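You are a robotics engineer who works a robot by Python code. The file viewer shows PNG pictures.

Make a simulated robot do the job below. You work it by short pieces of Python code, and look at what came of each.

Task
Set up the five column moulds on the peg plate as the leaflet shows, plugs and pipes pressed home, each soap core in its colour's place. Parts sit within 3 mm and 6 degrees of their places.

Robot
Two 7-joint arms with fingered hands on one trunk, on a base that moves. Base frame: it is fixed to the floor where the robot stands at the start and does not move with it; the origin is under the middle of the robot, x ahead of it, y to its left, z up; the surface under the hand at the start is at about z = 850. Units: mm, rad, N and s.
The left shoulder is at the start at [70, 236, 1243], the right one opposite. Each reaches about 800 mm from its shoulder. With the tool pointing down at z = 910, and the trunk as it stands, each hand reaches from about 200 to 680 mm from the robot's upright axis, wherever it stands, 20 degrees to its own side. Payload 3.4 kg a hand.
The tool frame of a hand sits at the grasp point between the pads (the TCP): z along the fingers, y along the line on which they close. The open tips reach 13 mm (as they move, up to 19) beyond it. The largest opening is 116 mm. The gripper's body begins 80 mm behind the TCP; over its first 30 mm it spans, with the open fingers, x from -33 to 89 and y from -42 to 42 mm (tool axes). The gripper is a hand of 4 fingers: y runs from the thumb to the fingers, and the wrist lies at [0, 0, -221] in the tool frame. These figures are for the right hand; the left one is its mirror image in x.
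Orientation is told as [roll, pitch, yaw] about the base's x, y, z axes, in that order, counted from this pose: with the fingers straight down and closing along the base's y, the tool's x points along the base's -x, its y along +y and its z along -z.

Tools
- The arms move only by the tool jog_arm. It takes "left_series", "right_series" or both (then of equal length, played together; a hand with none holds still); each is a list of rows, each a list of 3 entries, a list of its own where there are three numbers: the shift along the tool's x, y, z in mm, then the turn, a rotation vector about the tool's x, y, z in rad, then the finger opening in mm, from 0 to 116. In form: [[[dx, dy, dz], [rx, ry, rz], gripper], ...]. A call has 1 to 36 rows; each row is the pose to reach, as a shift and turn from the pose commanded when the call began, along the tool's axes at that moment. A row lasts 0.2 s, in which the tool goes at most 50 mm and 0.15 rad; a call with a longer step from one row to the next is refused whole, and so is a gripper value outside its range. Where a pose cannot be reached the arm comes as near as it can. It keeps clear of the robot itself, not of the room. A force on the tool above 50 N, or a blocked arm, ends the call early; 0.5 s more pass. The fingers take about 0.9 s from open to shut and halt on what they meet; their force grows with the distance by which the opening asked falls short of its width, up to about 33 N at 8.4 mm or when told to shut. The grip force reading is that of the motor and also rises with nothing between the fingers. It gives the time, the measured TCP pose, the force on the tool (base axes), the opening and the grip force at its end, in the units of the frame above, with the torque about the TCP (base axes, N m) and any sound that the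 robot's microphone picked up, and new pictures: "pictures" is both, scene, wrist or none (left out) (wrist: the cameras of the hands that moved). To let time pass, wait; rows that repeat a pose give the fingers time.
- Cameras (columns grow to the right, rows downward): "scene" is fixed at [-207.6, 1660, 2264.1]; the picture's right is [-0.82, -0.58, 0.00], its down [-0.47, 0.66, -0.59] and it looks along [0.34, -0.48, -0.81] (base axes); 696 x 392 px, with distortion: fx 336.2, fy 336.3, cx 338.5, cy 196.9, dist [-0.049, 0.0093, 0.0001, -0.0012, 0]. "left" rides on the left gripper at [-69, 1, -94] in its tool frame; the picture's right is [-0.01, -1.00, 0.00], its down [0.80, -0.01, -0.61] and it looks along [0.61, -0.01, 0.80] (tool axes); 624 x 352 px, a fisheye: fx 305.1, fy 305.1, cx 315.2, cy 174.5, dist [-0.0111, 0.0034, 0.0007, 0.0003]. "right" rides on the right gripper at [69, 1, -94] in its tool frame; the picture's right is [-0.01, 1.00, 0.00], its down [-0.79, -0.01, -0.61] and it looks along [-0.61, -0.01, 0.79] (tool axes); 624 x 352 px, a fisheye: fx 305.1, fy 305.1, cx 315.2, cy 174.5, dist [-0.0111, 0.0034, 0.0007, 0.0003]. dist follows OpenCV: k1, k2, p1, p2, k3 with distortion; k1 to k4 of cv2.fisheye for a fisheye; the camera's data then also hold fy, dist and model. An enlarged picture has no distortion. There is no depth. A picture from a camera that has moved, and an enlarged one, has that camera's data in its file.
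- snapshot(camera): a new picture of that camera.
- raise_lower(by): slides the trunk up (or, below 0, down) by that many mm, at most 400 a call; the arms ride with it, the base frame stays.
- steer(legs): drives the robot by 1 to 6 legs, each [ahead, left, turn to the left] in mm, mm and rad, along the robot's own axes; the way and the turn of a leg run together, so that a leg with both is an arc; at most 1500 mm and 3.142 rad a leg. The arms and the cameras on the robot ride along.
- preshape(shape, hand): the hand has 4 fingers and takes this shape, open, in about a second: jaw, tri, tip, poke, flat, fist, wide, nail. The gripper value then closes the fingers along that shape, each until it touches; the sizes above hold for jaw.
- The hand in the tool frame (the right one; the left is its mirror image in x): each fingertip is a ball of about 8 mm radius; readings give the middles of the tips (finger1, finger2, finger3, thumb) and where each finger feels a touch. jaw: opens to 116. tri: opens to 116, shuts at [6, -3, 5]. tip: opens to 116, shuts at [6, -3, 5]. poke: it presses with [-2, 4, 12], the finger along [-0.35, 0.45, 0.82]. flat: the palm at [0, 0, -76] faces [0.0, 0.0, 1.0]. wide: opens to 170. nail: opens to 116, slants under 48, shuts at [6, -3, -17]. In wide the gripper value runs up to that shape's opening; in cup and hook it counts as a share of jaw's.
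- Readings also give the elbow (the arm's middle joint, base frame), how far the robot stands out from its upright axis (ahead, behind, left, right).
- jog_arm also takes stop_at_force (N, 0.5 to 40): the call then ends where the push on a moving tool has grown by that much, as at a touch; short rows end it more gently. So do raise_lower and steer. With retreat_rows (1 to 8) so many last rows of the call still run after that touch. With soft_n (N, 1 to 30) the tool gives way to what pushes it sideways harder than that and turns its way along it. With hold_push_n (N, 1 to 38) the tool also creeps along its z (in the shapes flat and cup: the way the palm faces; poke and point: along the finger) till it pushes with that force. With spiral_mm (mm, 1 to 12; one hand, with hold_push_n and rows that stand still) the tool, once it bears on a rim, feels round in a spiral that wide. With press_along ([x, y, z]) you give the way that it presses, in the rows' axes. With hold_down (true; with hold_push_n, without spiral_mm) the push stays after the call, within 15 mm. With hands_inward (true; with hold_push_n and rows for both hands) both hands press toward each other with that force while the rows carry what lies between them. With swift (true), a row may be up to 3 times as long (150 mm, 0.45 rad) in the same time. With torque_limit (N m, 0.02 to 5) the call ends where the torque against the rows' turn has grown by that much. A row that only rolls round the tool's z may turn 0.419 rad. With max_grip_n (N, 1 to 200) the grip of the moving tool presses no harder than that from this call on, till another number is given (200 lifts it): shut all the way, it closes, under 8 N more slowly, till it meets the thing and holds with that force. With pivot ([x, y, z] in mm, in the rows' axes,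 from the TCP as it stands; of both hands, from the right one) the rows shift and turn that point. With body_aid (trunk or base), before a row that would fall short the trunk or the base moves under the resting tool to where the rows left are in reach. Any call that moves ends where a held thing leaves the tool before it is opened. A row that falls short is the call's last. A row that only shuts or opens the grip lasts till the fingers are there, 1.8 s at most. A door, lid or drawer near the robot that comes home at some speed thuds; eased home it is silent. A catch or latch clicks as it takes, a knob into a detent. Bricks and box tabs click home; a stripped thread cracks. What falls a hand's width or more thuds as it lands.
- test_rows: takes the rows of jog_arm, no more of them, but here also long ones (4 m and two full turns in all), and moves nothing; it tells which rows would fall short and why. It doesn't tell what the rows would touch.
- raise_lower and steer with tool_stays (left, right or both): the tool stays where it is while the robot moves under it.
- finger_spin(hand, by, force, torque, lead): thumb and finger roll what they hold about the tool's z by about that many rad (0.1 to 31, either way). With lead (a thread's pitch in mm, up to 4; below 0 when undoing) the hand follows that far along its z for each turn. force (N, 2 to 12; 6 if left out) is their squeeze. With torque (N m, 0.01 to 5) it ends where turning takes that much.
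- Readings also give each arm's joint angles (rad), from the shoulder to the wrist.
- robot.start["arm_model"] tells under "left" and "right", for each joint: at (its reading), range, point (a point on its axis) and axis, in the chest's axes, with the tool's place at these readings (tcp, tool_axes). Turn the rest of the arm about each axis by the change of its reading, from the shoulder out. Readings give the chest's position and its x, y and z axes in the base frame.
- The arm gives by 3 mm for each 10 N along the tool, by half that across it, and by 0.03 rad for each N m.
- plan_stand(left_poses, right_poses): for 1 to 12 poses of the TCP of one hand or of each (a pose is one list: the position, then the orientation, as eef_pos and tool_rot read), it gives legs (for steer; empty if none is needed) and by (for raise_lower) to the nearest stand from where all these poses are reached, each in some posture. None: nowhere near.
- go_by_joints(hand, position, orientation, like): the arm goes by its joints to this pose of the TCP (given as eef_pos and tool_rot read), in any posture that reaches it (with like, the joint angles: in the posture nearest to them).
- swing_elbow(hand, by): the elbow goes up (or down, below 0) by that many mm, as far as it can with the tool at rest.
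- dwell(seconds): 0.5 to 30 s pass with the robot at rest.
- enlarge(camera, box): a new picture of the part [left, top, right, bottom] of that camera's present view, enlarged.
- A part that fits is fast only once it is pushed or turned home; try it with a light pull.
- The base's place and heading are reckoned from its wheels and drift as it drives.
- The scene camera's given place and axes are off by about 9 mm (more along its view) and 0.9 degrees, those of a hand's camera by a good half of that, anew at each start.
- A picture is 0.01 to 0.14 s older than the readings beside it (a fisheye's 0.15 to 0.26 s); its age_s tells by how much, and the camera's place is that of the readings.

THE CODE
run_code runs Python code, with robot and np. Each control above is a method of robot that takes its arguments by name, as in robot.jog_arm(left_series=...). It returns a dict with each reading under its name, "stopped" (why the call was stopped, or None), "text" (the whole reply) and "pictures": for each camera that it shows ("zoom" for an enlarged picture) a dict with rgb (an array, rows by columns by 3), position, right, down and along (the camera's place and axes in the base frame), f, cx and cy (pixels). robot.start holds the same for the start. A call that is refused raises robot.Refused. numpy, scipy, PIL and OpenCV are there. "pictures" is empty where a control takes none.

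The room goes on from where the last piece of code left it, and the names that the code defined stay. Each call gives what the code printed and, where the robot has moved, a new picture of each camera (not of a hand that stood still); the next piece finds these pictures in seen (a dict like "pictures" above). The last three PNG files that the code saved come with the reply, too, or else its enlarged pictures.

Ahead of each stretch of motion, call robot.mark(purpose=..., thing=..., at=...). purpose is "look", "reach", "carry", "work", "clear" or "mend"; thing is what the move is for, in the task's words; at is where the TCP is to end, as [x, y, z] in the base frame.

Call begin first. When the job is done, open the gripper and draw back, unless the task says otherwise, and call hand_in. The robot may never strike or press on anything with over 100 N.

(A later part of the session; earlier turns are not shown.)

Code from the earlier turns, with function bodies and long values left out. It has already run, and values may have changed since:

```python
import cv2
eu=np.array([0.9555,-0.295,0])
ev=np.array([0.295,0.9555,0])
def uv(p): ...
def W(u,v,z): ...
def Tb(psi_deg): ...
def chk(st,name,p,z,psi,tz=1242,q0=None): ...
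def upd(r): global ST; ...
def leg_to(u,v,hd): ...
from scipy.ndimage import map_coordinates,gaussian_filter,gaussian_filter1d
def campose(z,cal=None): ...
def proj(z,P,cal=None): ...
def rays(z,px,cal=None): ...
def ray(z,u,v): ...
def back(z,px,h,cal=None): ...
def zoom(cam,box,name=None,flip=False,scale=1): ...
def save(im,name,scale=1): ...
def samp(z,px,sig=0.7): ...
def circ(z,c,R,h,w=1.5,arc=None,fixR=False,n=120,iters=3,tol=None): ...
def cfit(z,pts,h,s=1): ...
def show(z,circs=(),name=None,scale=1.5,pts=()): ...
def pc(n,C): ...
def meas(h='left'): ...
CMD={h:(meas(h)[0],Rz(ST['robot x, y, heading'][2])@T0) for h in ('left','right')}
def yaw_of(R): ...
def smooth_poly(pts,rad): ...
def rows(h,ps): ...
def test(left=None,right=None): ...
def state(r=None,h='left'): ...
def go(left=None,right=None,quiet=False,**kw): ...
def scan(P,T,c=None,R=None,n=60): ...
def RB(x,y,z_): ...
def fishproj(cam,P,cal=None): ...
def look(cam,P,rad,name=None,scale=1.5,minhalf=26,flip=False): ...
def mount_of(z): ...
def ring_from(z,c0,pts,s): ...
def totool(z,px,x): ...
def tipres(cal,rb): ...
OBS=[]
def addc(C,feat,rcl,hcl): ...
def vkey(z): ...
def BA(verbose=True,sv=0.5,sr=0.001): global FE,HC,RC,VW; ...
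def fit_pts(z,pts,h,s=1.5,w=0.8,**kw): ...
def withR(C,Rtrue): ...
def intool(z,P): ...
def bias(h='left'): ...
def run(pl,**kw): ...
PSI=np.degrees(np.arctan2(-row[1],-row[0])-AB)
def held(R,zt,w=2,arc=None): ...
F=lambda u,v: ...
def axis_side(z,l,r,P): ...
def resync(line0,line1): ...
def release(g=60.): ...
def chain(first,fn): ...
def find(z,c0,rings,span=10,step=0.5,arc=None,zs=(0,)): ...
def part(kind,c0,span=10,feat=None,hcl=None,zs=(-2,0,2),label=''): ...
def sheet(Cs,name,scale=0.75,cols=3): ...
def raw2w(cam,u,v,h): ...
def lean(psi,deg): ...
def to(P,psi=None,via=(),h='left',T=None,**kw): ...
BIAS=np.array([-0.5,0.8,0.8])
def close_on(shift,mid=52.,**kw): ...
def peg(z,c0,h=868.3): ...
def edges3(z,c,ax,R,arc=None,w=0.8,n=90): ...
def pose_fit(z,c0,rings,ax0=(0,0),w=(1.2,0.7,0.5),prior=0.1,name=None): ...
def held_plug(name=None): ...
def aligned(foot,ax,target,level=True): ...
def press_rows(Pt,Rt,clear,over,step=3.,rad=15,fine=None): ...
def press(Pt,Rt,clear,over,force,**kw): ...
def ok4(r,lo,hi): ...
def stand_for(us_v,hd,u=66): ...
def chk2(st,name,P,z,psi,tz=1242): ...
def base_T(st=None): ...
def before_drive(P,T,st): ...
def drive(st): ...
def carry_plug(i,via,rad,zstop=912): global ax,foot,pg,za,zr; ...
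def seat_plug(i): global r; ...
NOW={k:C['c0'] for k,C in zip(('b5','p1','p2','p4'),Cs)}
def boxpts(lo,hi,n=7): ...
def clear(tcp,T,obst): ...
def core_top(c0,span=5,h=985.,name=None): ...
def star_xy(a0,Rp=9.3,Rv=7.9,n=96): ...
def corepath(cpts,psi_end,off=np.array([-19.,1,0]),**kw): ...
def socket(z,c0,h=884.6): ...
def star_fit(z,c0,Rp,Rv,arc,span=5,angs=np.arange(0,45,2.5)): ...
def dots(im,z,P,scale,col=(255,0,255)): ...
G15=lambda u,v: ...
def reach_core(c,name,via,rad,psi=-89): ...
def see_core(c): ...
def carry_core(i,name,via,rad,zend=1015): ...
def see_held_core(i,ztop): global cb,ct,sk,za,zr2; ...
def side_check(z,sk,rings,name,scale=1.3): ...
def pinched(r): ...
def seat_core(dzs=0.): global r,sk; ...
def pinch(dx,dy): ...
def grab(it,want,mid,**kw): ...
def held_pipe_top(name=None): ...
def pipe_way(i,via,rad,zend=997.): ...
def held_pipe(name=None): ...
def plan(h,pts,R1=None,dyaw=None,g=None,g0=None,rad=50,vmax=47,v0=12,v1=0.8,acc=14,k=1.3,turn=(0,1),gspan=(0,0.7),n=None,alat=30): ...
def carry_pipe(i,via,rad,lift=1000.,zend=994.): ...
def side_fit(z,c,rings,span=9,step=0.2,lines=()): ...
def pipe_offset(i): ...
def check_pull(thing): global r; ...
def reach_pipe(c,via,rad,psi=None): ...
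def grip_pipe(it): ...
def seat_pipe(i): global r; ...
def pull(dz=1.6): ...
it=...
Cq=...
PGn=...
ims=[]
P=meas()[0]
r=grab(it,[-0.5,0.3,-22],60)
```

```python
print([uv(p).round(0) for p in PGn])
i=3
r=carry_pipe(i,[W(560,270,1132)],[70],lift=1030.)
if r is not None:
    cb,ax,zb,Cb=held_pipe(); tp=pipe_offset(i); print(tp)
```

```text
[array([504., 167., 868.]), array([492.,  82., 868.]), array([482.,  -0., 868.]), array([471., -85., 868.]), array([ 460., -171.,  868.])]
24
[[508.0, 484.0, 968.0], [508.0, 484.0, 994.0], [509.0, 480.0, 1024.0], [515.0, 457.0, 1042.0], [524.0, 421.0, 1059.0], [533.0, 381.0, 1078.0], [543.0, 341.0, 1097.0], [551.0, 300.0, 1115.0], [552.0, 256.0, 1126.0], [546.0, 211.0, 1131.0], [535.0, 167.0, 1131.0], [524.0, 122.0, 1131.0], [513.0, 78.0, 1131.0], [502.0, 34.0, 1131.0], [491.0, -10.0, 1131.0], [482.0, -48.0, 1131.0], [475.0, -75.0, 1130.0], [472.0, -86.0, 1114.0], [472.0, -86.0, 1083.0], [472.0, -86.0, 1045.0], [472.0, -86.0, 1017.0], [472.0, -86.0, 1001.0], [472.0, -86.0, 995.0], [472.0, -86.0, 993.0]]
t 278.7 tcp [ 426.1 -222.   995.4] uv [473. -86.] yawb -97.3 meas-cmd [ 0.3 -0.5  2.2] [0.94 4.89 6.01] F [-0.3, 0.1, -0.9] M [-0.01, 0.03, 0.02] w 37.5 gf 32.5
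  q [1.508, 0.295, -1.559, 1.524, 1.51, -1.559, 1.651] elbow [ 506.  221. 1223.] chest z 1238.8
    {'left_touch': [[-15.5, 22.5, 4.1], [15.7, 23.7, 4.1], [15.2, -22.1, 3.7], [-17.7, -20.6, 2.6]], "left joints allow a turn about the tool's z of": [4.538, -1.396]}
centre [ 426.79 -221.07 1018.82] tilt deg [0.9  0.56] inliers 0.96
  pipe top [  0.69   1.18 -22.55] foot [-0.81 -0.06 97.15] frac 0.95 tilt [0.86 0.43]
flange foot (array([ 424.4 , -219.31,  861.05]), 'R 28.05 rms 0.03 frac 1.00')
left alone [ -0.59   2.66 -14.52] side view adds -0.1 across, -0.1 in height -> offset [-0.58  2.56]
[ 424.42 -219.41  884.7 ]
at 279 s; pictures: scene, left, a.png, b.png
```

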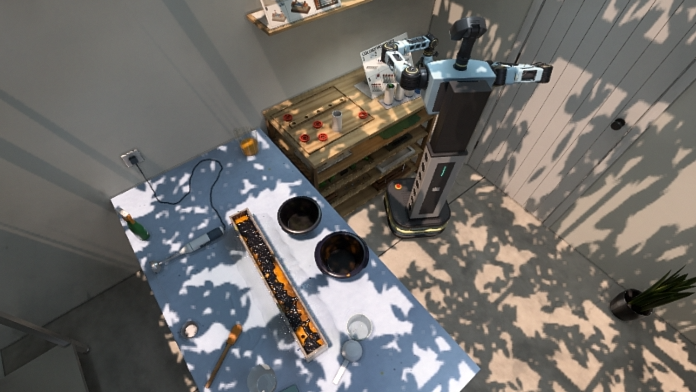

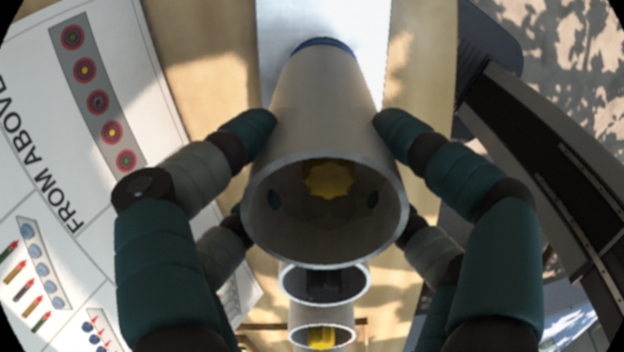

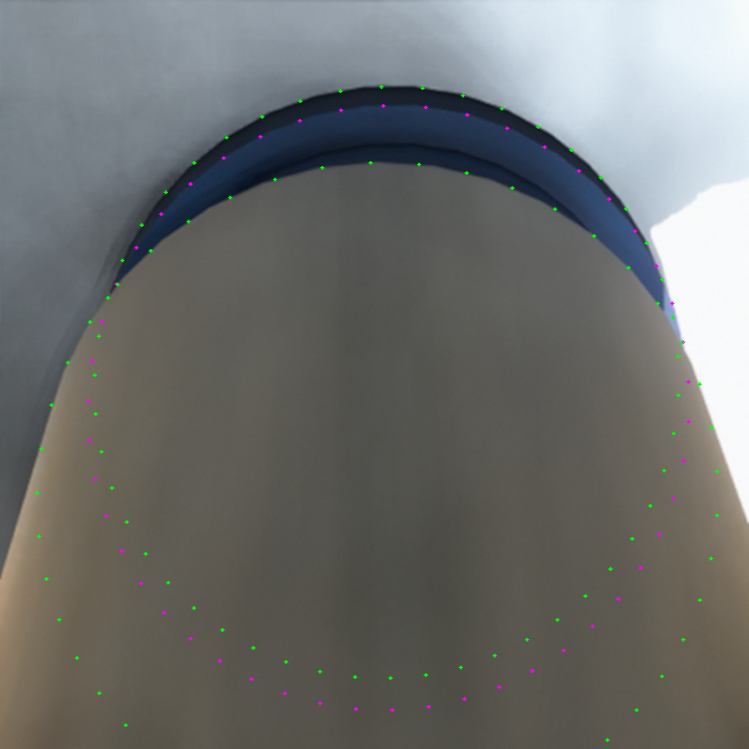

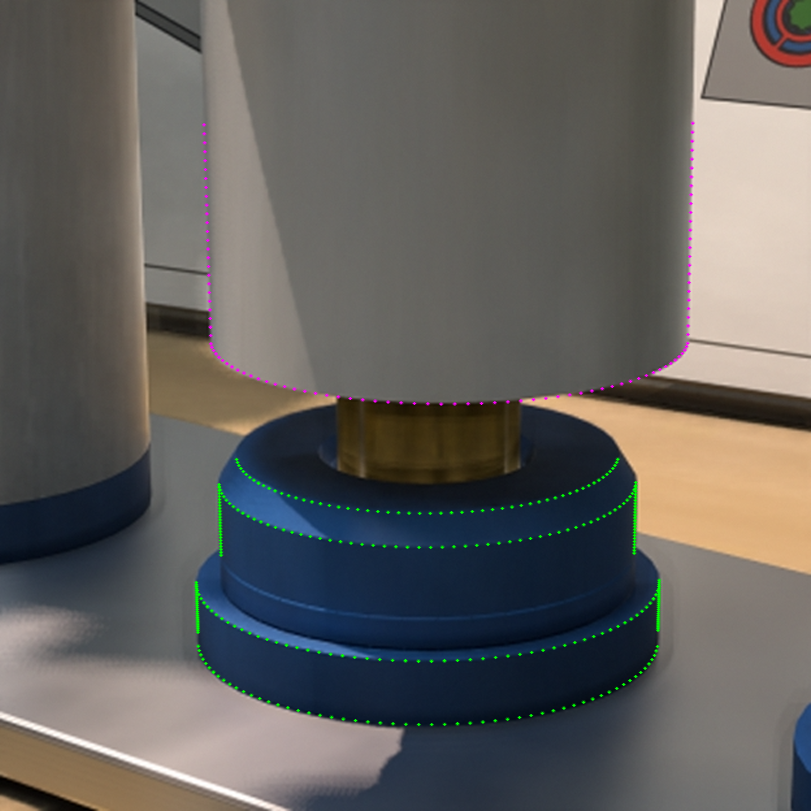

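```python
robot.mark(purpose='work',thing='pipe',at=[float(tp[0]),float(tp[1]),966.])
okk=seat_pipe(3);print(okk)
```

```text
t 281.6 tcp [ 425.3 -220.4  965.2] uv [471. -85.] yawb -97.4 meas-cmd [ 1.5  -0.75 10.21] [-3.4   5.23  4.  ] F [2.4, 3.2, 18.8] M [0.04, -0.09, -0.06] w 37.6 gf 32.6
  q [1.456, 0.278, -1.59, 1.503, 1.457, -1.518, 1.653] elbow [ 505.  215. 1208.] chest z 1240.0
    {'left_touch': [[-15.8, 22.5, 4.1], [16.0, 23.2, 3.7], [16.0, -21.4, 4.3], [-17.2, -19.9, 3.3]], "left joints allow a turn about the tool's z of": [4.538, -1.396], 'heard': 'snap'}
  seat expected 963.7881139879468 got 965.2 heard snap
went 30.199999999999932 of 30.21188601205324
pull: mean force [-0.44, 2.14, 0.77] rose 0.5 None
False
at 282 s; pictures: scene, left, a.png
```

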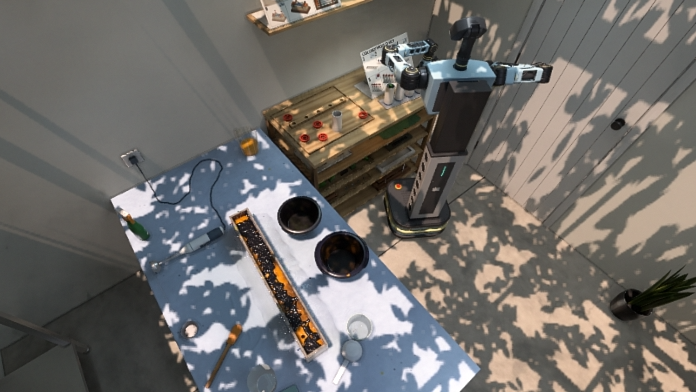

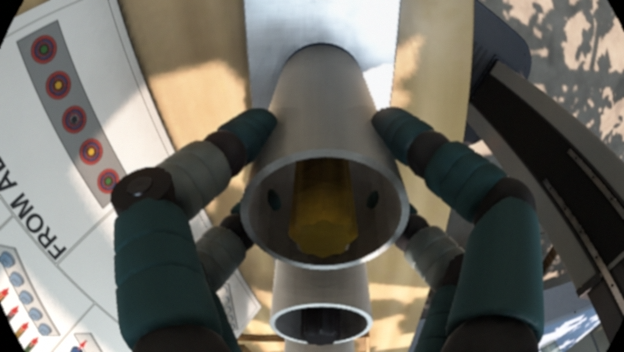

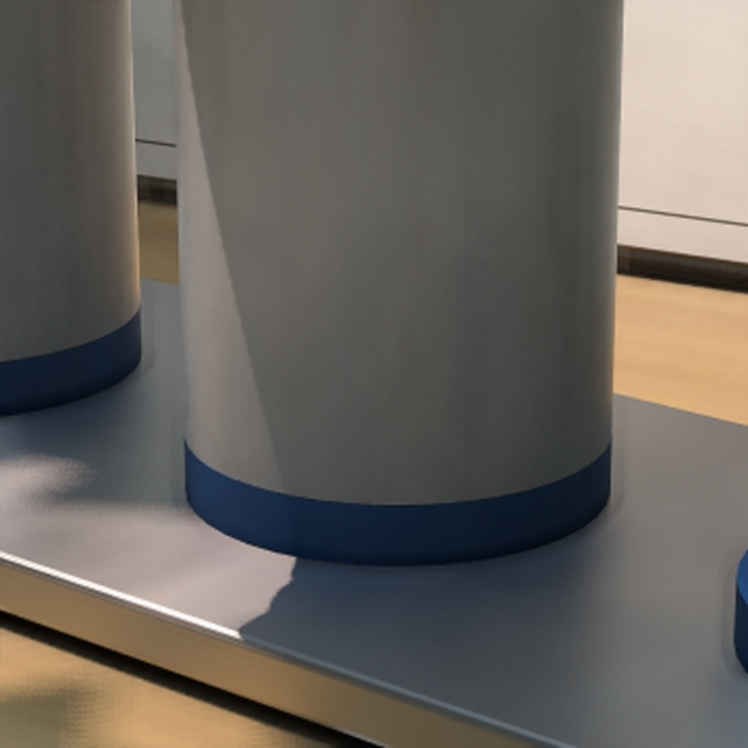

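```python
print(CMD['left'][0],meas()[0],BIAS)
```

```text
[ 424.09 -219.27  965.04] [ 425.3 -220.3  965.7] [-0.5  0.8  0.8]
at 282 s; pictures: none, as the robot has not moved
```

```python
okk=check_pull('pipe');print(okk)
look('right',[np.r_[PGn[3][:2],865],np.r_[PGn[3][:2],895]],40,'a.png',flip=True,scale=1.0)
```

```text
pull: mean force [-1.38, 1.33, -8.77] rose 0.8 None
True
at 283 s; pictures: scene, a.png
```

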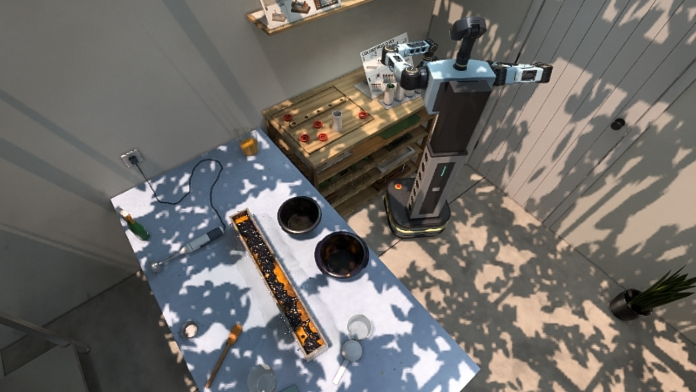

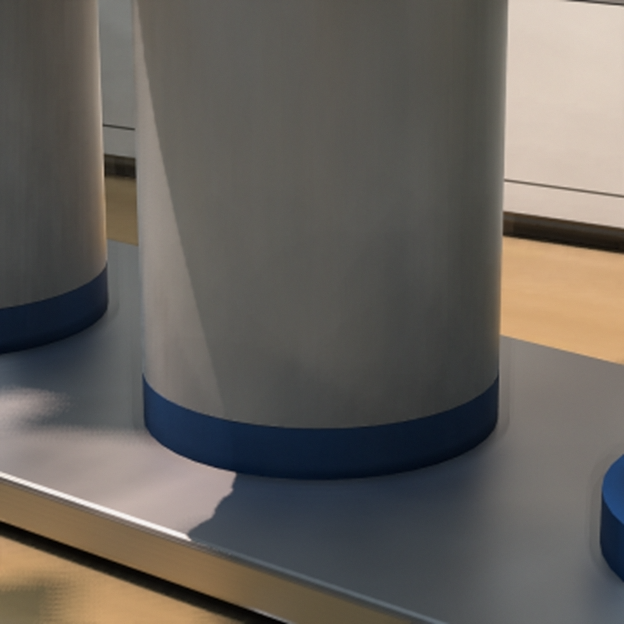

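```python
print(uv(NOW['p3']))
it=reach_pipe(NOW['p3'],[W(560,330,1040)],[120])
```

```text
[502.27 583.01 977.  ]
24
[[470.0, -84.0, 967.0], [470.0, -85.0, 984.0], [471.0, -86.0, 1013.0], [473.0, -79.0, 1036.0], [479.0, -51.0, 1039.0], [488.0, -10.0, 1039.0], [498.0, 36.0, 1039.0], [507.0, 81.0, 1039.0], [517.0, 126.0, 1039.0], [527.0, 171.0, 1039.0], [536.0, 216.0, 1039.0], [544.0, 262.0, 1039.0], [547.0, 308.0, 1039.0], [547.0, 354.0, 1038.0], [543.0, 400.0, 1038.0], [534.0, 445.0, 1037.0], [524.0, 490.0, 1036.0], [514.0, 535.0, 1035.0], [506.0, 568.0, 1032.0], [503.0, 582.0, 1009.0], [503.0, 582.0, 979.0], [503.0, 582.0, 962.0], [503.0, 582.0, 956.0], [503.0, 582.0, 954.0]]
t 290.8 tcp [651.5 409.7 954.2] uv [502. 584.] yawb -97.5 meas-cmd [-0.9   1.61  0.  ] [1.44 3.56 3.02] F [-0.3, -1.1, -0.1] M [0.01, 0.0, 0.01] w 69.5 gf 0.0
  q [1.552, 2.398, -1.758, 1.95, 1.513, -1.381, -0.024] elbow [ 200.  589. 1235.] chest z 1238.2
    {"left joints allow a turn about the tool's z of": [2.967, -2.967]}
pipe at given height [651.7  410.37 977.  ] uv [501.6 584.4] | by radius [651.88 410.81 976.54] rms 0.08 frac 0.92
in tool [  1.33   0.86 -21.67]
at 291 s; pictures: scene, left, 371_zoom.png
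```

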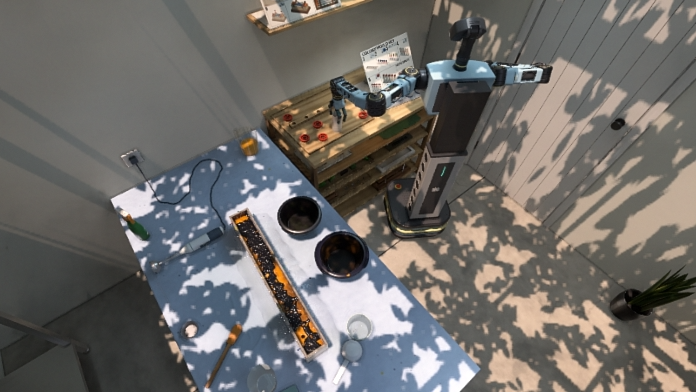

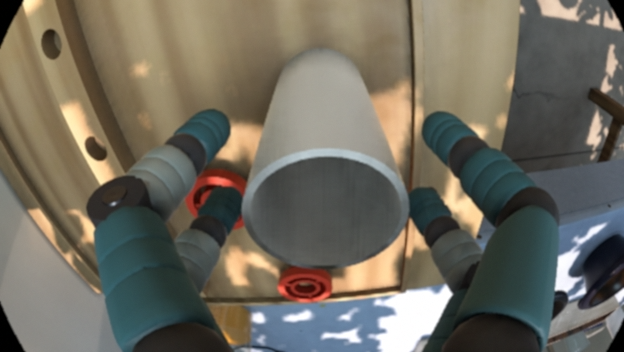

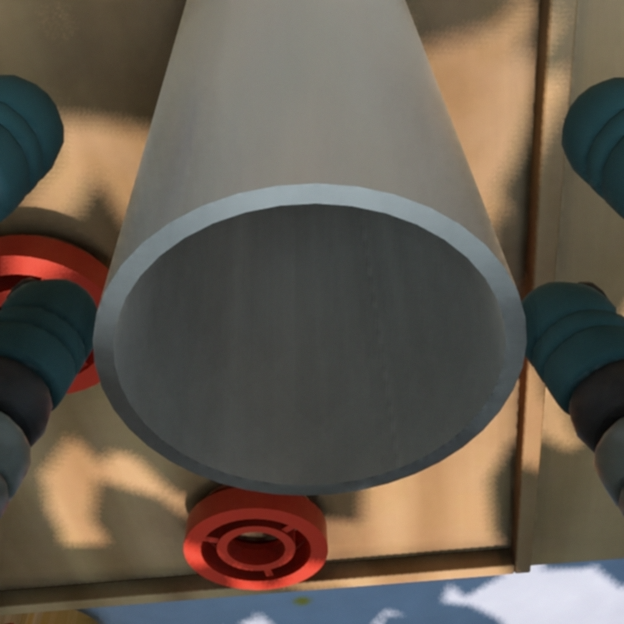

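```python
def topview(z,c,half=36,res=0.2):
    g=np.arange(-half,half,res);U,V=np.meshgrid(g,g)
    # picture up = +u (bench), picture left = +v
    P=np.array(c)[None,None,:]+(-V)[...,None]*np.r_[eu[:2],0]+(-U)[...,None]*np.r_[ev[:2],0]
    I=samp(z,proj(z,P.reshape(-1,3)).reshape(P.shape[:2]+(2,)),0.5)
    return (np.nan_to_num(I)**2*255).clip(0,255).astype(np.uint8)
def spokes(z,c,dz=-1.0):
    th=np.radians(np.arange(0,360,1.));sc=0
    for R in (18,19,20):
        P=np.array(c)+[0,0,dz]+R*(np.outer(np.cos(th),np.r_[eu[:2],0])+np.outer(np.sin(th),np.r_[ev[:2],0]))
        I=samp(z,proj(z,P));sc=sc+np.nan_to_num(I[:,0]-I[:,1]*0.7)
    hp=gaussian_filter1d(sc,2.5,mode='wrap')-gaussian_filter1d(sc,9,mode='wrap')
    s3=hp.reshape(3,120).sum(0);return int(s3.argmax()),round(float(s3.max()/s3.std()),1)
ims=[]
for o in OBS:
    if o['rcl']=='cap':
        a=spokes(o['z'],o['c']);print(o['feat'],o['c'].round(1),a)
        im=topview(o['z'],o['c']).copy();cv2.putText(im,o['feat']+' %d'%a[0],(5,20),0,0.7,(255,255,255),2);ims.append(im)
for k in ('r3',):
    C=part('cap',np.r_[751.5,596.2,874],8,label=k);a=spokes(C['z'],C['c']);print(k,a);im=topview(C['z'],C['c']).copy();cv2.putText(im,k+' now %d'%a[0],(5,20),0,0.7,(255,255,255),2);ims.append(im)
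while len(ims)%4: ims.append(np.zeros_like(ims[0]))
save(np.vstack([np.hstack(ims[i:i+4]) for i in range(0,len(ims),4)]),'a.png')
print({k:v for k,v in FE.items() if k[0]=='r'})
```

```text
r1 [586.  225.3 876. ] (22, 2.4)
r5 [946.9 518.6 873. ] (94, 3.7)
r2 [670.  527.4 875. ] (7, 3.5)
r4 [761.4 458.4 873. ] (0, 3.9)
r5 [948.2 518.4 873. ] (92, 1.9)
r3 at given height [750.8 596.6 874. ] uv [541.4 791.5] | by radius [750.64 596.26 874.23] rms 0.05 frac 0.97
r3 (97, 2.7)
{'r1': array([588.03, 222.59]), 'r2': array([670.35, 527.52]), 'r4': array([761.62, 458.52]), 'r5': array([947.47, 518.39]), 'rackA': array([751.97, 168.86, 874.92]), 'rackB': array([787.22, 158.65, 875.7 ])}
at 291 s; pictures: a.png
```

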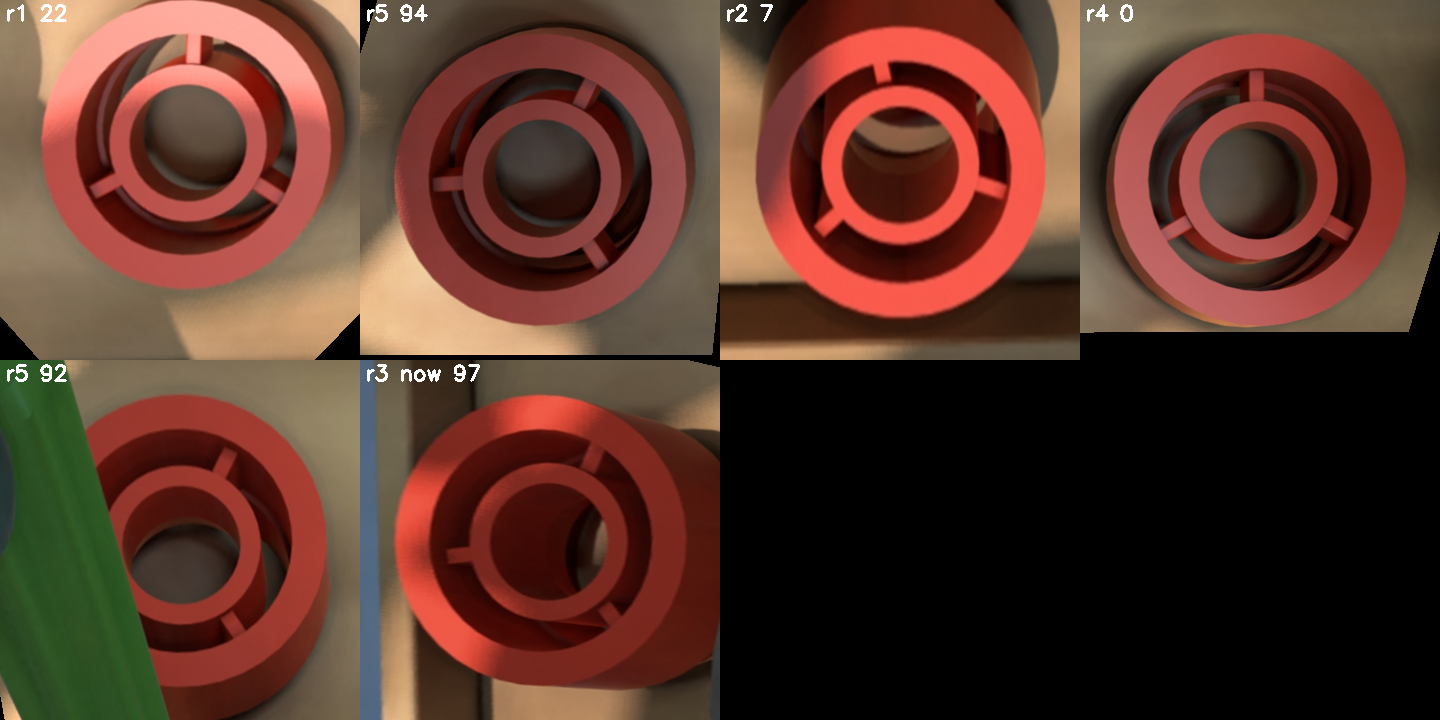

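```python
SPK={'r1':-2,'r2':11,'r3':96,'r4':0,'r5':92}
NOW['r3']=np.array([750.8,596.5,874.])
robot.mark(purpose='reach',thing='pipe',at=meas()[0].tolist())
if grip_pipe(it):
    PGn[4][:2]=PGn[3][:2]+(PGn[3][:2]-PGn[0][:2])/3;print(PGn[4])
    r=carry_pipe(4,[W(560,270,1132)],[70],lift=1030.)
    if r is not None:
        cb,ax,zb,Cb=held_pipe(); tp=pipe_offset(4); print(tp)
```

```text
t 292.6 tcp [651.9 411.1 954.2] uv [502. 585.] yawb -97.5 meas-cmd [-1.73  1.67  0.  ] [1.44 3.56 3.02] F [-1.1, -0.2, 0.4] M [0.0, -0.03, 0.0] w 38.3 gf 23.3
  q [1.552, 2.396, -1.759, 1.946, 1.513, -1.379, -0.026] elbow [ 200.  589. 1235.] chest z 1238.2
    {'left_touch': [[-14.6, 21.9, 4.4], [14.6, 23.9, 4.6], [15.2, -24.3, 4.3], [-16.5, -19.8, 3.6]], "left joints allow a turn about the tool's z of": [2.967, -2.967]}
[ 388.99 -296.05  868.3 ]
28
[[504.0, 584.0, 968.0], [504.0, 584.0, 994.0], [505.0, 580.0, 1022.0], [508.0, 558.0, 1038.0], [515.0, 522.0, 1049.0], [523.0, 479.0, 1063.0], [530.0, 437.0, 1077.0], [538.0, 394.0, 1091.0], [546.0, 351.0, 1105.0], [553.0, 308.0, 1118.0], [554.0, 263.0, 1127.0], [549.0, 218.0, 1131.0], [539.0, 174.0, 1131.0], [528.0, 130.0, 1131.0], [518.0, 85.0, 1131.0], [508.0, 41.0, 1131.0], [498.0, -4.0, 1131.0], [488.0, -48.0, 1131.0], [477.0, -92.0, 1131.0], [469.0, -131.0, 1131.0], [462.0, -157.0, 1130.0], [460.0, -168.0, 1114.0], [460.0, -169.0, 1083.0], [460.0, -169.0, 1045.0], [460.0, -169.0, 1017.0], [460.0, -169.0, 1001.0], [460.0, -169.0, 995.0], [460.0, -169.0, 993.0]]
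t 299.8 tcp [ 390.6 -296.7  996.4] uv [ 461. -168.] yawb -97.5 meas-cmd [1.11 0.15 3.2 ] [2.84 1.82 2.02] F [0.7, 0.4, -1.2] M [-0.01, 0.03, -0.06] w 37.8 gf 33.6
  q [1.534, -0.045, -1.583, 1.065, 1.545, -1.538, 1.531] elbow [ 459.  142. 1228.] chest z 1239.0
    {'left_touch': [[-16.5, 20.8, 3.6], [16.3, 24.3, 3.8], [15.0, -23.4, 4.3], [-17.3, -20.2, 3.0]], "left joints allow a turn about the tool's z of": [4.538, -1.396]}
centre [ 393.37 -295.89 1018.17] tilt deg [0.8  0.81] inliers 0.93
  pipe top [  1.36   0.76 -22.92] foot [-0.37 -0.24 96.79] frac 0.98 tilt [0.84 0.66]
flange foot (array([ 390.92, -297.05,  861.05]), 'R 28.05 rms 0.05 frac 1.00')
left alone [ -0.7    0.23 -13.87] side view adds -0.1 across, 2.02 in height -> offset [-0.72  0.13]
[ 390.9  -297.14  882.58]
at 300 s; pictures: scene, left, a.png, b.png
```

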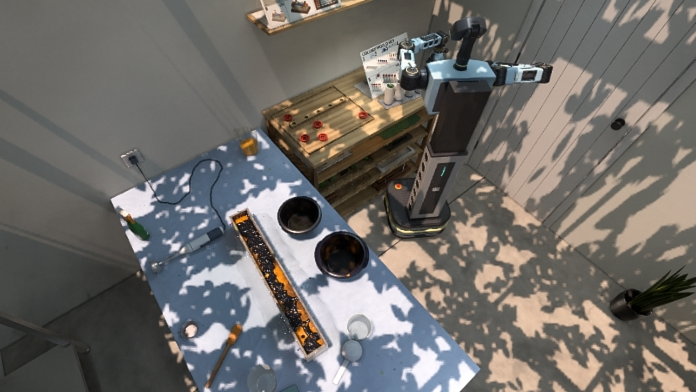

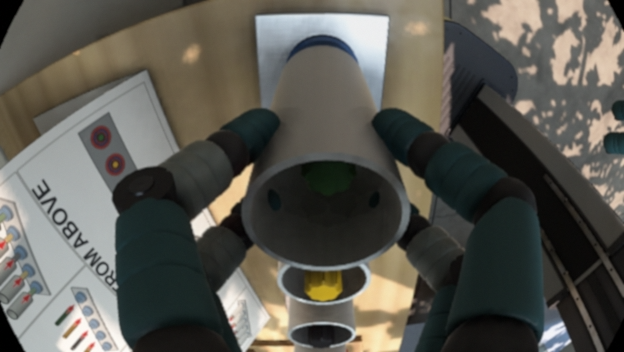

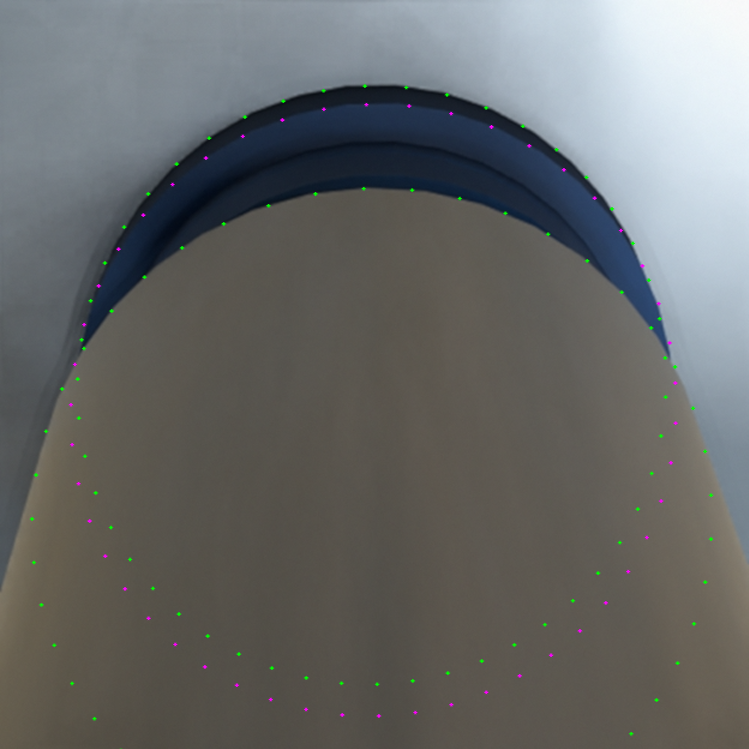

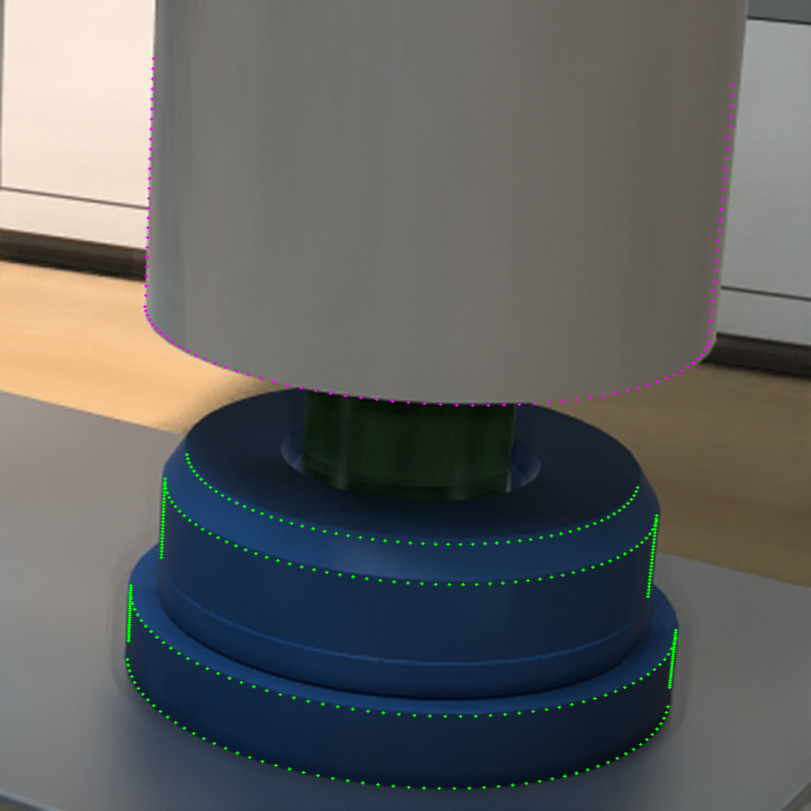

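```python
def check_pull(thing,dz=2.7):
    global r
    robot.mark(purpose='work',thing=thing,at=meas()[0].tolist());r=pull(dz);return r['left_mean force'][2]<-1.8
robot.mark(purpose='work',thing='pipe',at=[float(tp[0]),float(tp[1]),966.])
okk=seat_pipe(4);print(okk)
```

```text
t 302.9 tcp [ 388.8 -297.2  965.9] uv [ 459. -169.] yawb -97.5 meas-cmd [ 1.43  0.62 12.42] [-0.77  5.05  3.02] F [-1.3, 3.3, 3.5] M [0.03, -0.06, -0.07] w 37.7 gf 33.3
  q [1.478, -0.082, -1.609, 1.009, 1.503, -1.508, 1.515] elbow [ 449.  135. 1212.] chest z 1238.5
  STOP stopped in row 11 (left hand): the force on the tool changed by as much as was asked; the commanded pose now lies on the row's line, as far along as the tool got {'left_touch': [[-16.4, 21.7, 3.8], [15.8, 24.4, 3.3], [15.7, -22.5, 3.9], [-16.7, -20.7, 3.1]], "left joints allow a turn about the tool's z of": [4.363, -1.396], 'heard': 'snap', 'stopped in row 11 (left hand)': "the force on the tool changed by as much as was asked; the commanded pose now lies on the row's line, as far along as the tool got"}
  seat expected 962.2772508449258 got 965.9 heard snap
went 30.5 of 31.72274915507421
pull: mean force [-0.15, 0.4, -5.2] rose 0.4 None
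True
at 304 s; pictures: scene, left, a.png
```

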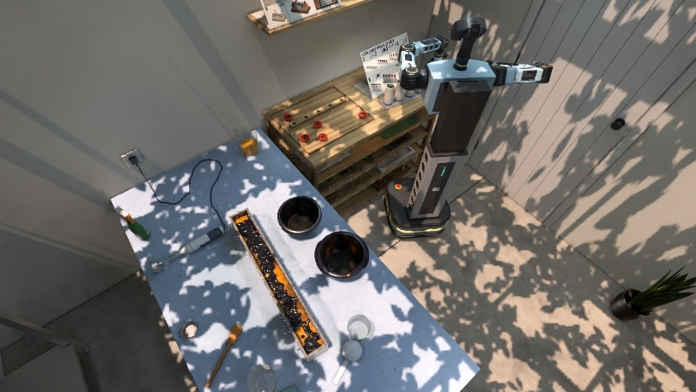

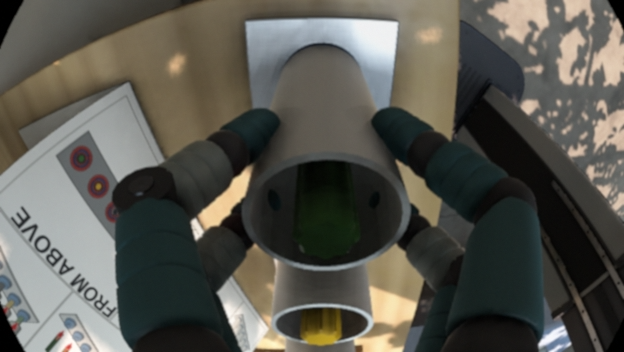

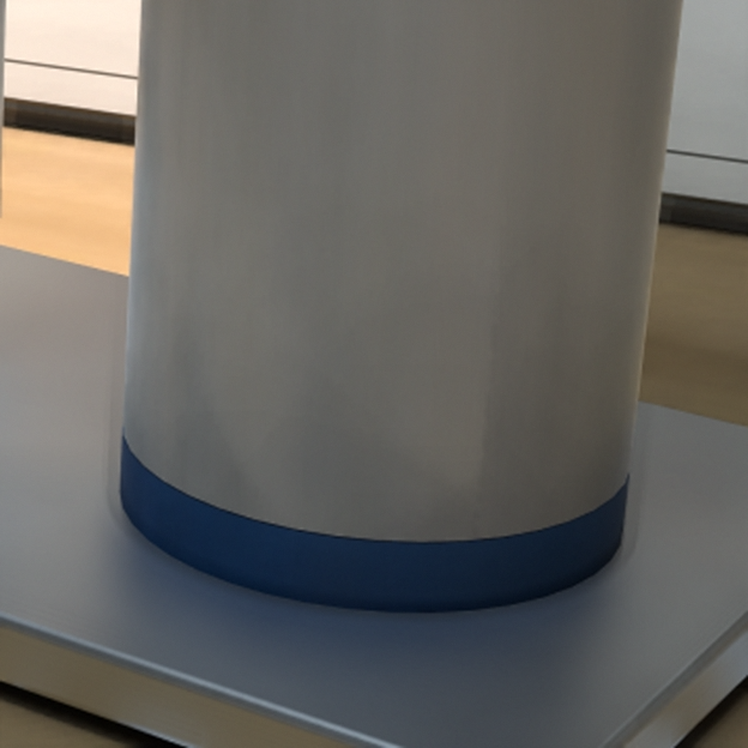

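```python
def reach_cap(name,c,via,rad,psi,g=60.,hover=925.,up=1032.,rel=70.):
    P=meas()[0];tgt=np.r_[c[:2],hover]
    pl=chain(release(rel),lambda:to(tgt,psi=psi,via=[np.r_[P[:2],up]]+via,rad=[22]+rad,turn=(0.15,0.85),v0=10,g=g,gspan=(0.4,0.9)))
    print(len(pl));print(np.array([uv(p[0]) for p in pl]).round(0).tolist())
    robot.mark(purpose='reach',thing='red cap',at=np.r_[c[:2],875].tolist());r=run(pl)
    if r is None: return None
    return see_cap(name,c)
def see_cap(name,c):
    global C
    C=part('cap',np.r_[c[:2],874],7,label=name)
    top,axc=pose_fit(C['z'],C['cR'],[(29.1,0,None),(22.25,0,None)],prior=0.003)
    it=intool(C['z'],C['cR']);print('in tool',it,intool(C['z'],top),'spoke',spokes(C['z'],C['c']));show(C['z'],[C],'a.png',1.2);return it
c=np.r_[FE['r1'],874]
it=reach_cap('r1',c,[W(520,260,1032),W(497,386,985)],[60,40],-122)
```

```text
20
[[458.0, -170.0, 969.0], [458.0, -170.0, 986.0], [459.0, -169.0, 1015.0], [462.0, -153.0, 1031.0], [467.0, -119.0, 1031.0], [474.0, -74.0, 1031.0], [480.0, -27.0, 1031.0], [487.0, 19.0, 1031.0], [493.0, 66.0, 1031.0], [500.0, 112.0, 1031.0], [506.0, 158.0, 1031.0], [513.0, 205.0, 1031.0], [516.0, 251.0, 1027.0], [513.0, 297.0, 1017.0], [506.0, 340.0, 1001.0], [499.0, 375.0, 979.0], [497.0, 385.0, 950.0], [497.0, 386.0, 932.0], [497.0, 386.0, 926.0], [497.0, 386.0, 924.0]]
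t 310.9 tcp [588.  222.6 920.4] uv [496. 386.] yawb -121.7 meas-cmd [-0.53  0.81 -3.8 ] [-0.88  9.42  7.73] F [-0.2, 1.0, 0.1] M [-0.01, -0.02, -0.04] w 60.5 gf 0.0
  q [1.365, 2.061, -1.789, 2.36, 1.358, -1.222, 0.323] elbow [ 294.  590. 1248.] chest z 1235.6
    {"left joints allow a turn about the tool's z of": [3.316, -2.618]}
r1 at given height [588.36 220.97 874.  ] uv [497.  384.7] | by radius [588.65 221.26 873.2 ] rms 0.05 frac 0.95
centre [588.69 221.28 873.1 ] tilt deg [ 0.01 -0.01] inliers 0.97
in tool [-0.42  0.96 46.56] [-0.37  0.97 46.65] spoke (118, 3.7)
at 311 s; pictures: scene, left, a.png
```

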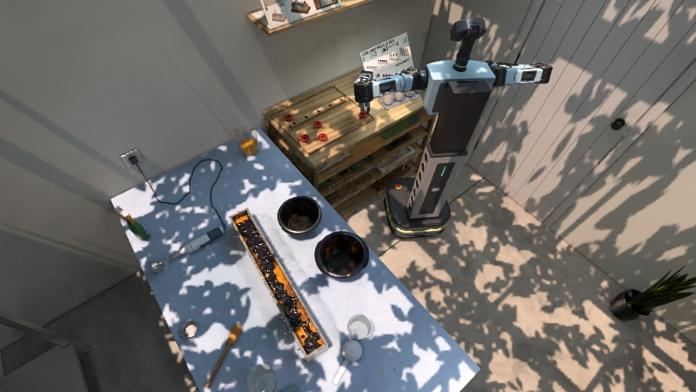

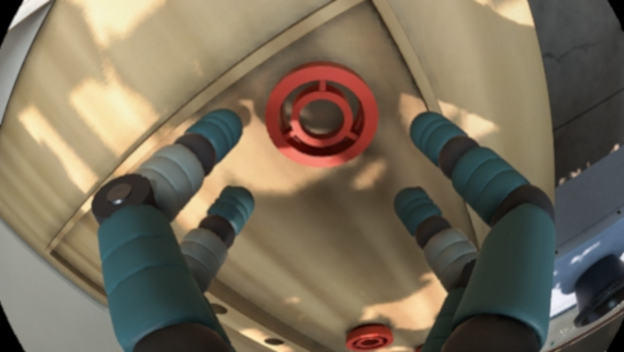

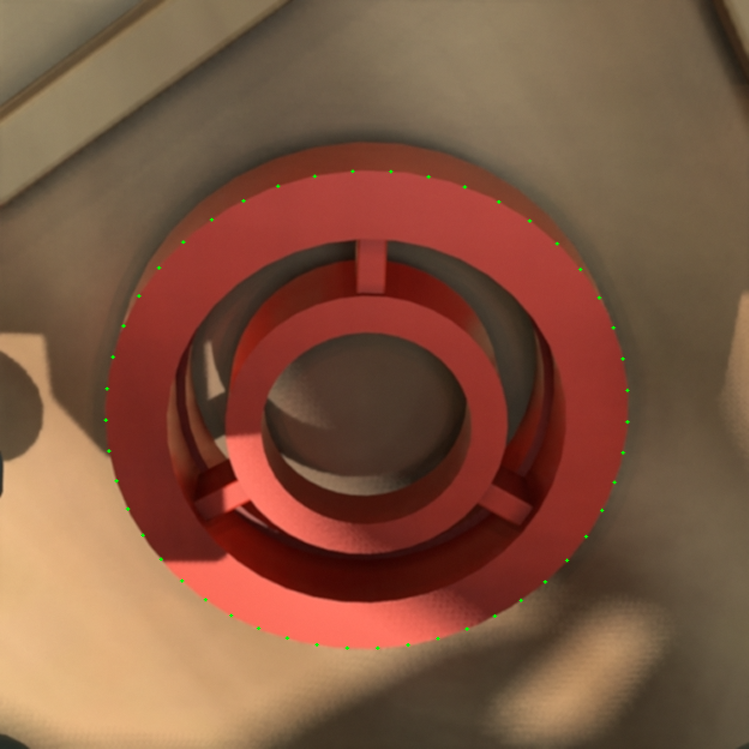

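```python
r0=robot.snapshot(camera='left');print(r0['text'][:600])
it=see_cap('r1',c)
zz=look('left',np.r_[C['cR'][:2],863],70)
R_=meas()[1];tips=[C['cR']*[1,1,0]+[0,0,863]+(R_@np.array([sx*19,sy*38,0]))*[1,1,0] for sx in(-1,1) for sy in(-1,1)]
im=show(zz,[(t,8) for t in tips]+[(C['cR']-[0,0,10],29.1),(C['cR']-[0,0,16],29.1)],'b.png',1.6)
```

```text
taken
r1 at given height [588.37 220.97 874.  ] uv [497.  384.7] | by radius [588.65 221.25 873.2 ] rms 0.05 frac 0.95
centre [588.69 221.27 873.11] tilt deg [ 0.02 -0.02] inliers 0.98
in tool [-0.42  0.97 46.55] [-0.38  0.98 46.65] spoke (118, 3.7)
at 311 s; pictures: a.png, b.png
```

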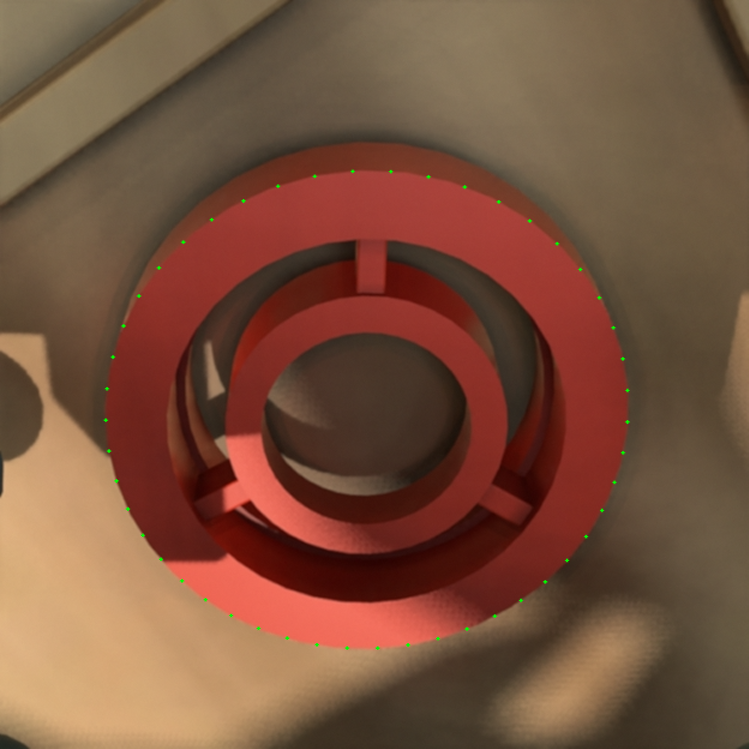

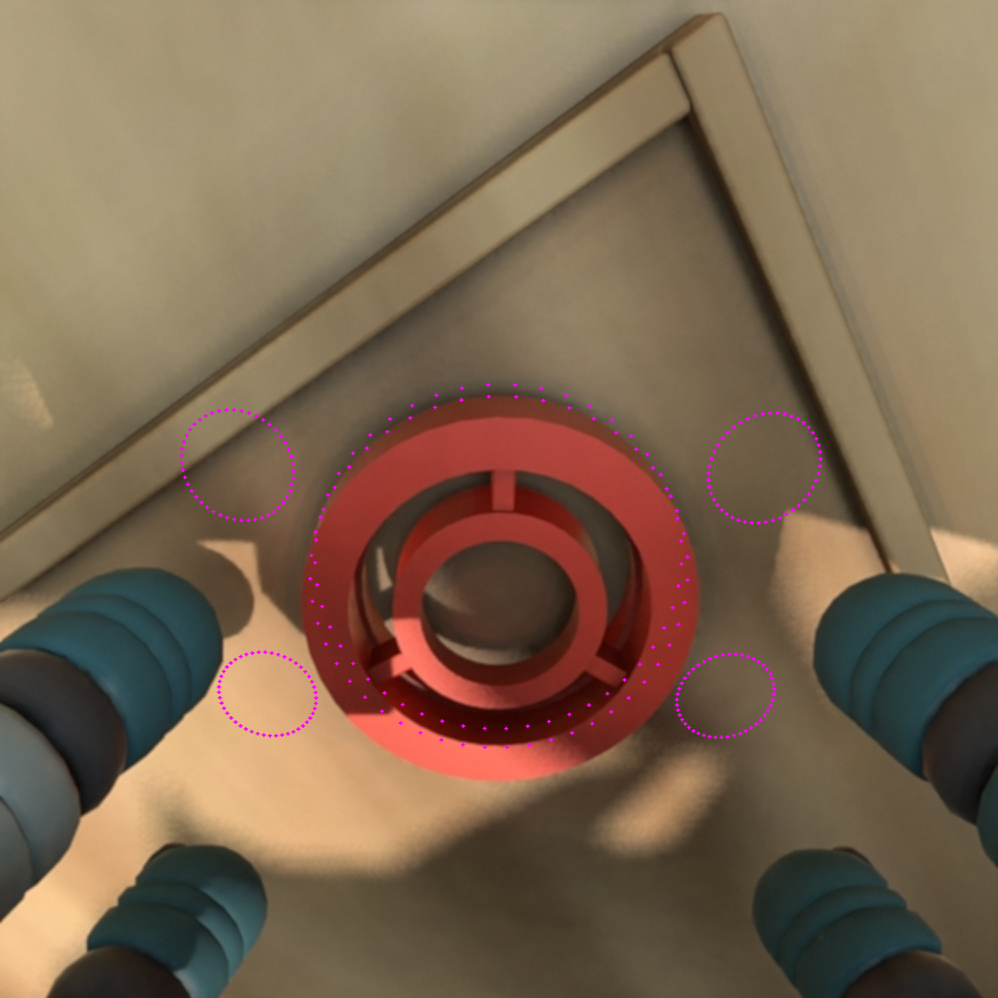

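```python
def down_cap(it,g=56.,wz=1.2):
    Pc,Rc=CMD['left'];P1=Pc+Rc@(np.array(it)-np.array([-0.5,0.3,wz]));h=Pc[2]-P1[2]
    pl=plan('left',[P1+[0,0,0.55*h],P1],rad=15,v0=8,v1=2.0,g=g,gspan=(0,0.5))
    r=run(pl)
    P=meas()[0];Cc=part('cap',np.r_[C['cR'][:2],C['cR'][2]],5,label='cap');it2=intool(Cc['z'],Cc['cR']);print('in tool',it2);return it2
robot.mark(purpose='reach',thing='red cap',at=np.r_[C['cR'][:2],875].tolist())
it2=down_cap(it)
```

```text
t 312.2 tcp [589.2 222.3 876.9] uv [497. 386.] yawb -121.6 meas-cmd [ 0.18  1.06 -1.95] [-5.32  6.9   9.75] F [-0.6, 0.3, 5.0] M [-0.23, -0.09, 0.03] w 55.5 gf 0.0
  q [1.307, 1.974, -1.894, 2.29, 1.265, -1.077, 0.374] elbow [ 315.  585. 1250.] chest z 1235.7
    {'left_touch': [[-21.8, 37.9, 13.2], None, None, None], "left joints allow a turn about the tool's z of": [3.316, -2.618]}
cap at given height [589.02 222.42 873.2 ] uv [497.2 386.3] | by radius [588.55 221.94 874.1 ] rms 0.07 frac 0.96
in tool [ 0.86 -0.1   3.31]
at 312 s; pictures: scene, left, 396_zoom.png
```

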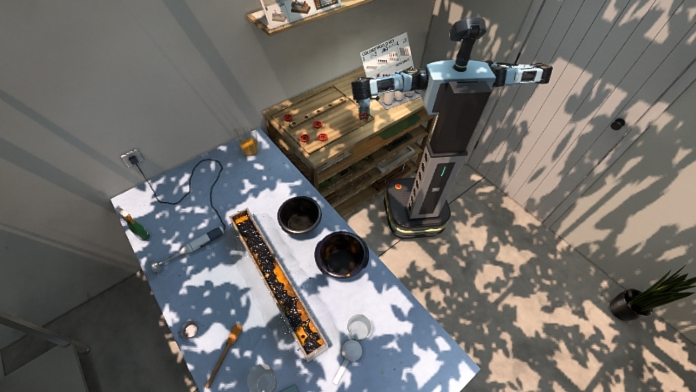

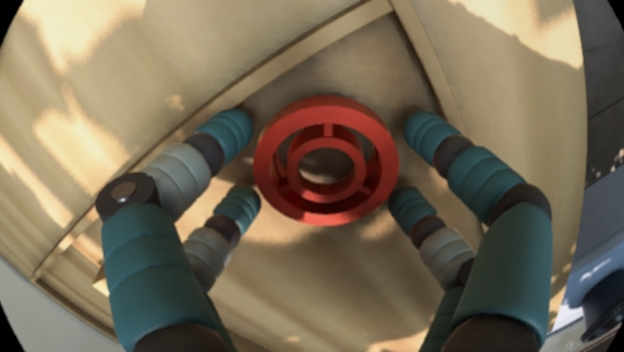

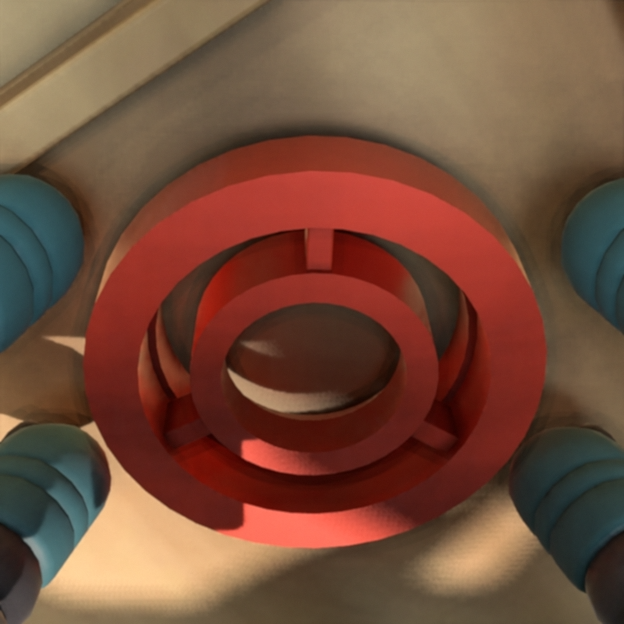

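```python
Pc,Rc=CMD['left'];Pa=Pc+Rc@np.array([1.2,-0.3,0.]);Pb=Pc+Rc@np.array([1.2,-0.3,0.9])
r=go([(Pa,Rc,50.),(Pb,Rc,50.),(Pb,Rc,0.)])
Cc=part('cap',np.r_[C['cR'][:2],874],5,label='cap');print(intool(Cc['z'],Cc['cR']))
top,axc=pose_fit(Cc['z'],Cc['cR'],[(29.1,0,None),(22.25,0,None)],prior=0.1,name='a.png');print(intool(Cc['z'],top))
```

```text
t 313.4 tcp [588.  223.3 877.5] uv [496. 387.] yawb -121.8 meas-cmd [-1.74  1.05 -0.45] [-3.24  6.05  5.75] F [0.3, -0.8, 4.3] M [0.0, -0.06, -0.01] w 40.1 gf 33.2
  q [1.304, 1.97, -1.897, 2.288, 1.258, -1.073, 0.375] elbow [ 317.  585. 1249.] chest z 1235.7
    {'left_touch': [[-16.3, 23.0, 3.8], [15.2, 23.6, 4.0], [15.8, -21.9, 4.2], [-16.6, -23.0, 2.6]], "left joints allow a turn about the tool's z of": [3.316, -2.618]}
cap at given height [587.54 221.08 874.  ] uv [496.2 384.6] | by radius [587.4  220.95 874.25] rms 0.10 frac 0.76
[-1.26  0.48  1.67]
centre [587.44 220.87 874.31] tilt deg [ 0.45 -0.18] inliers 0.94
[-1.29  0.57  1.6 ]
at 313 s; pictures: scene, left, a.png
```

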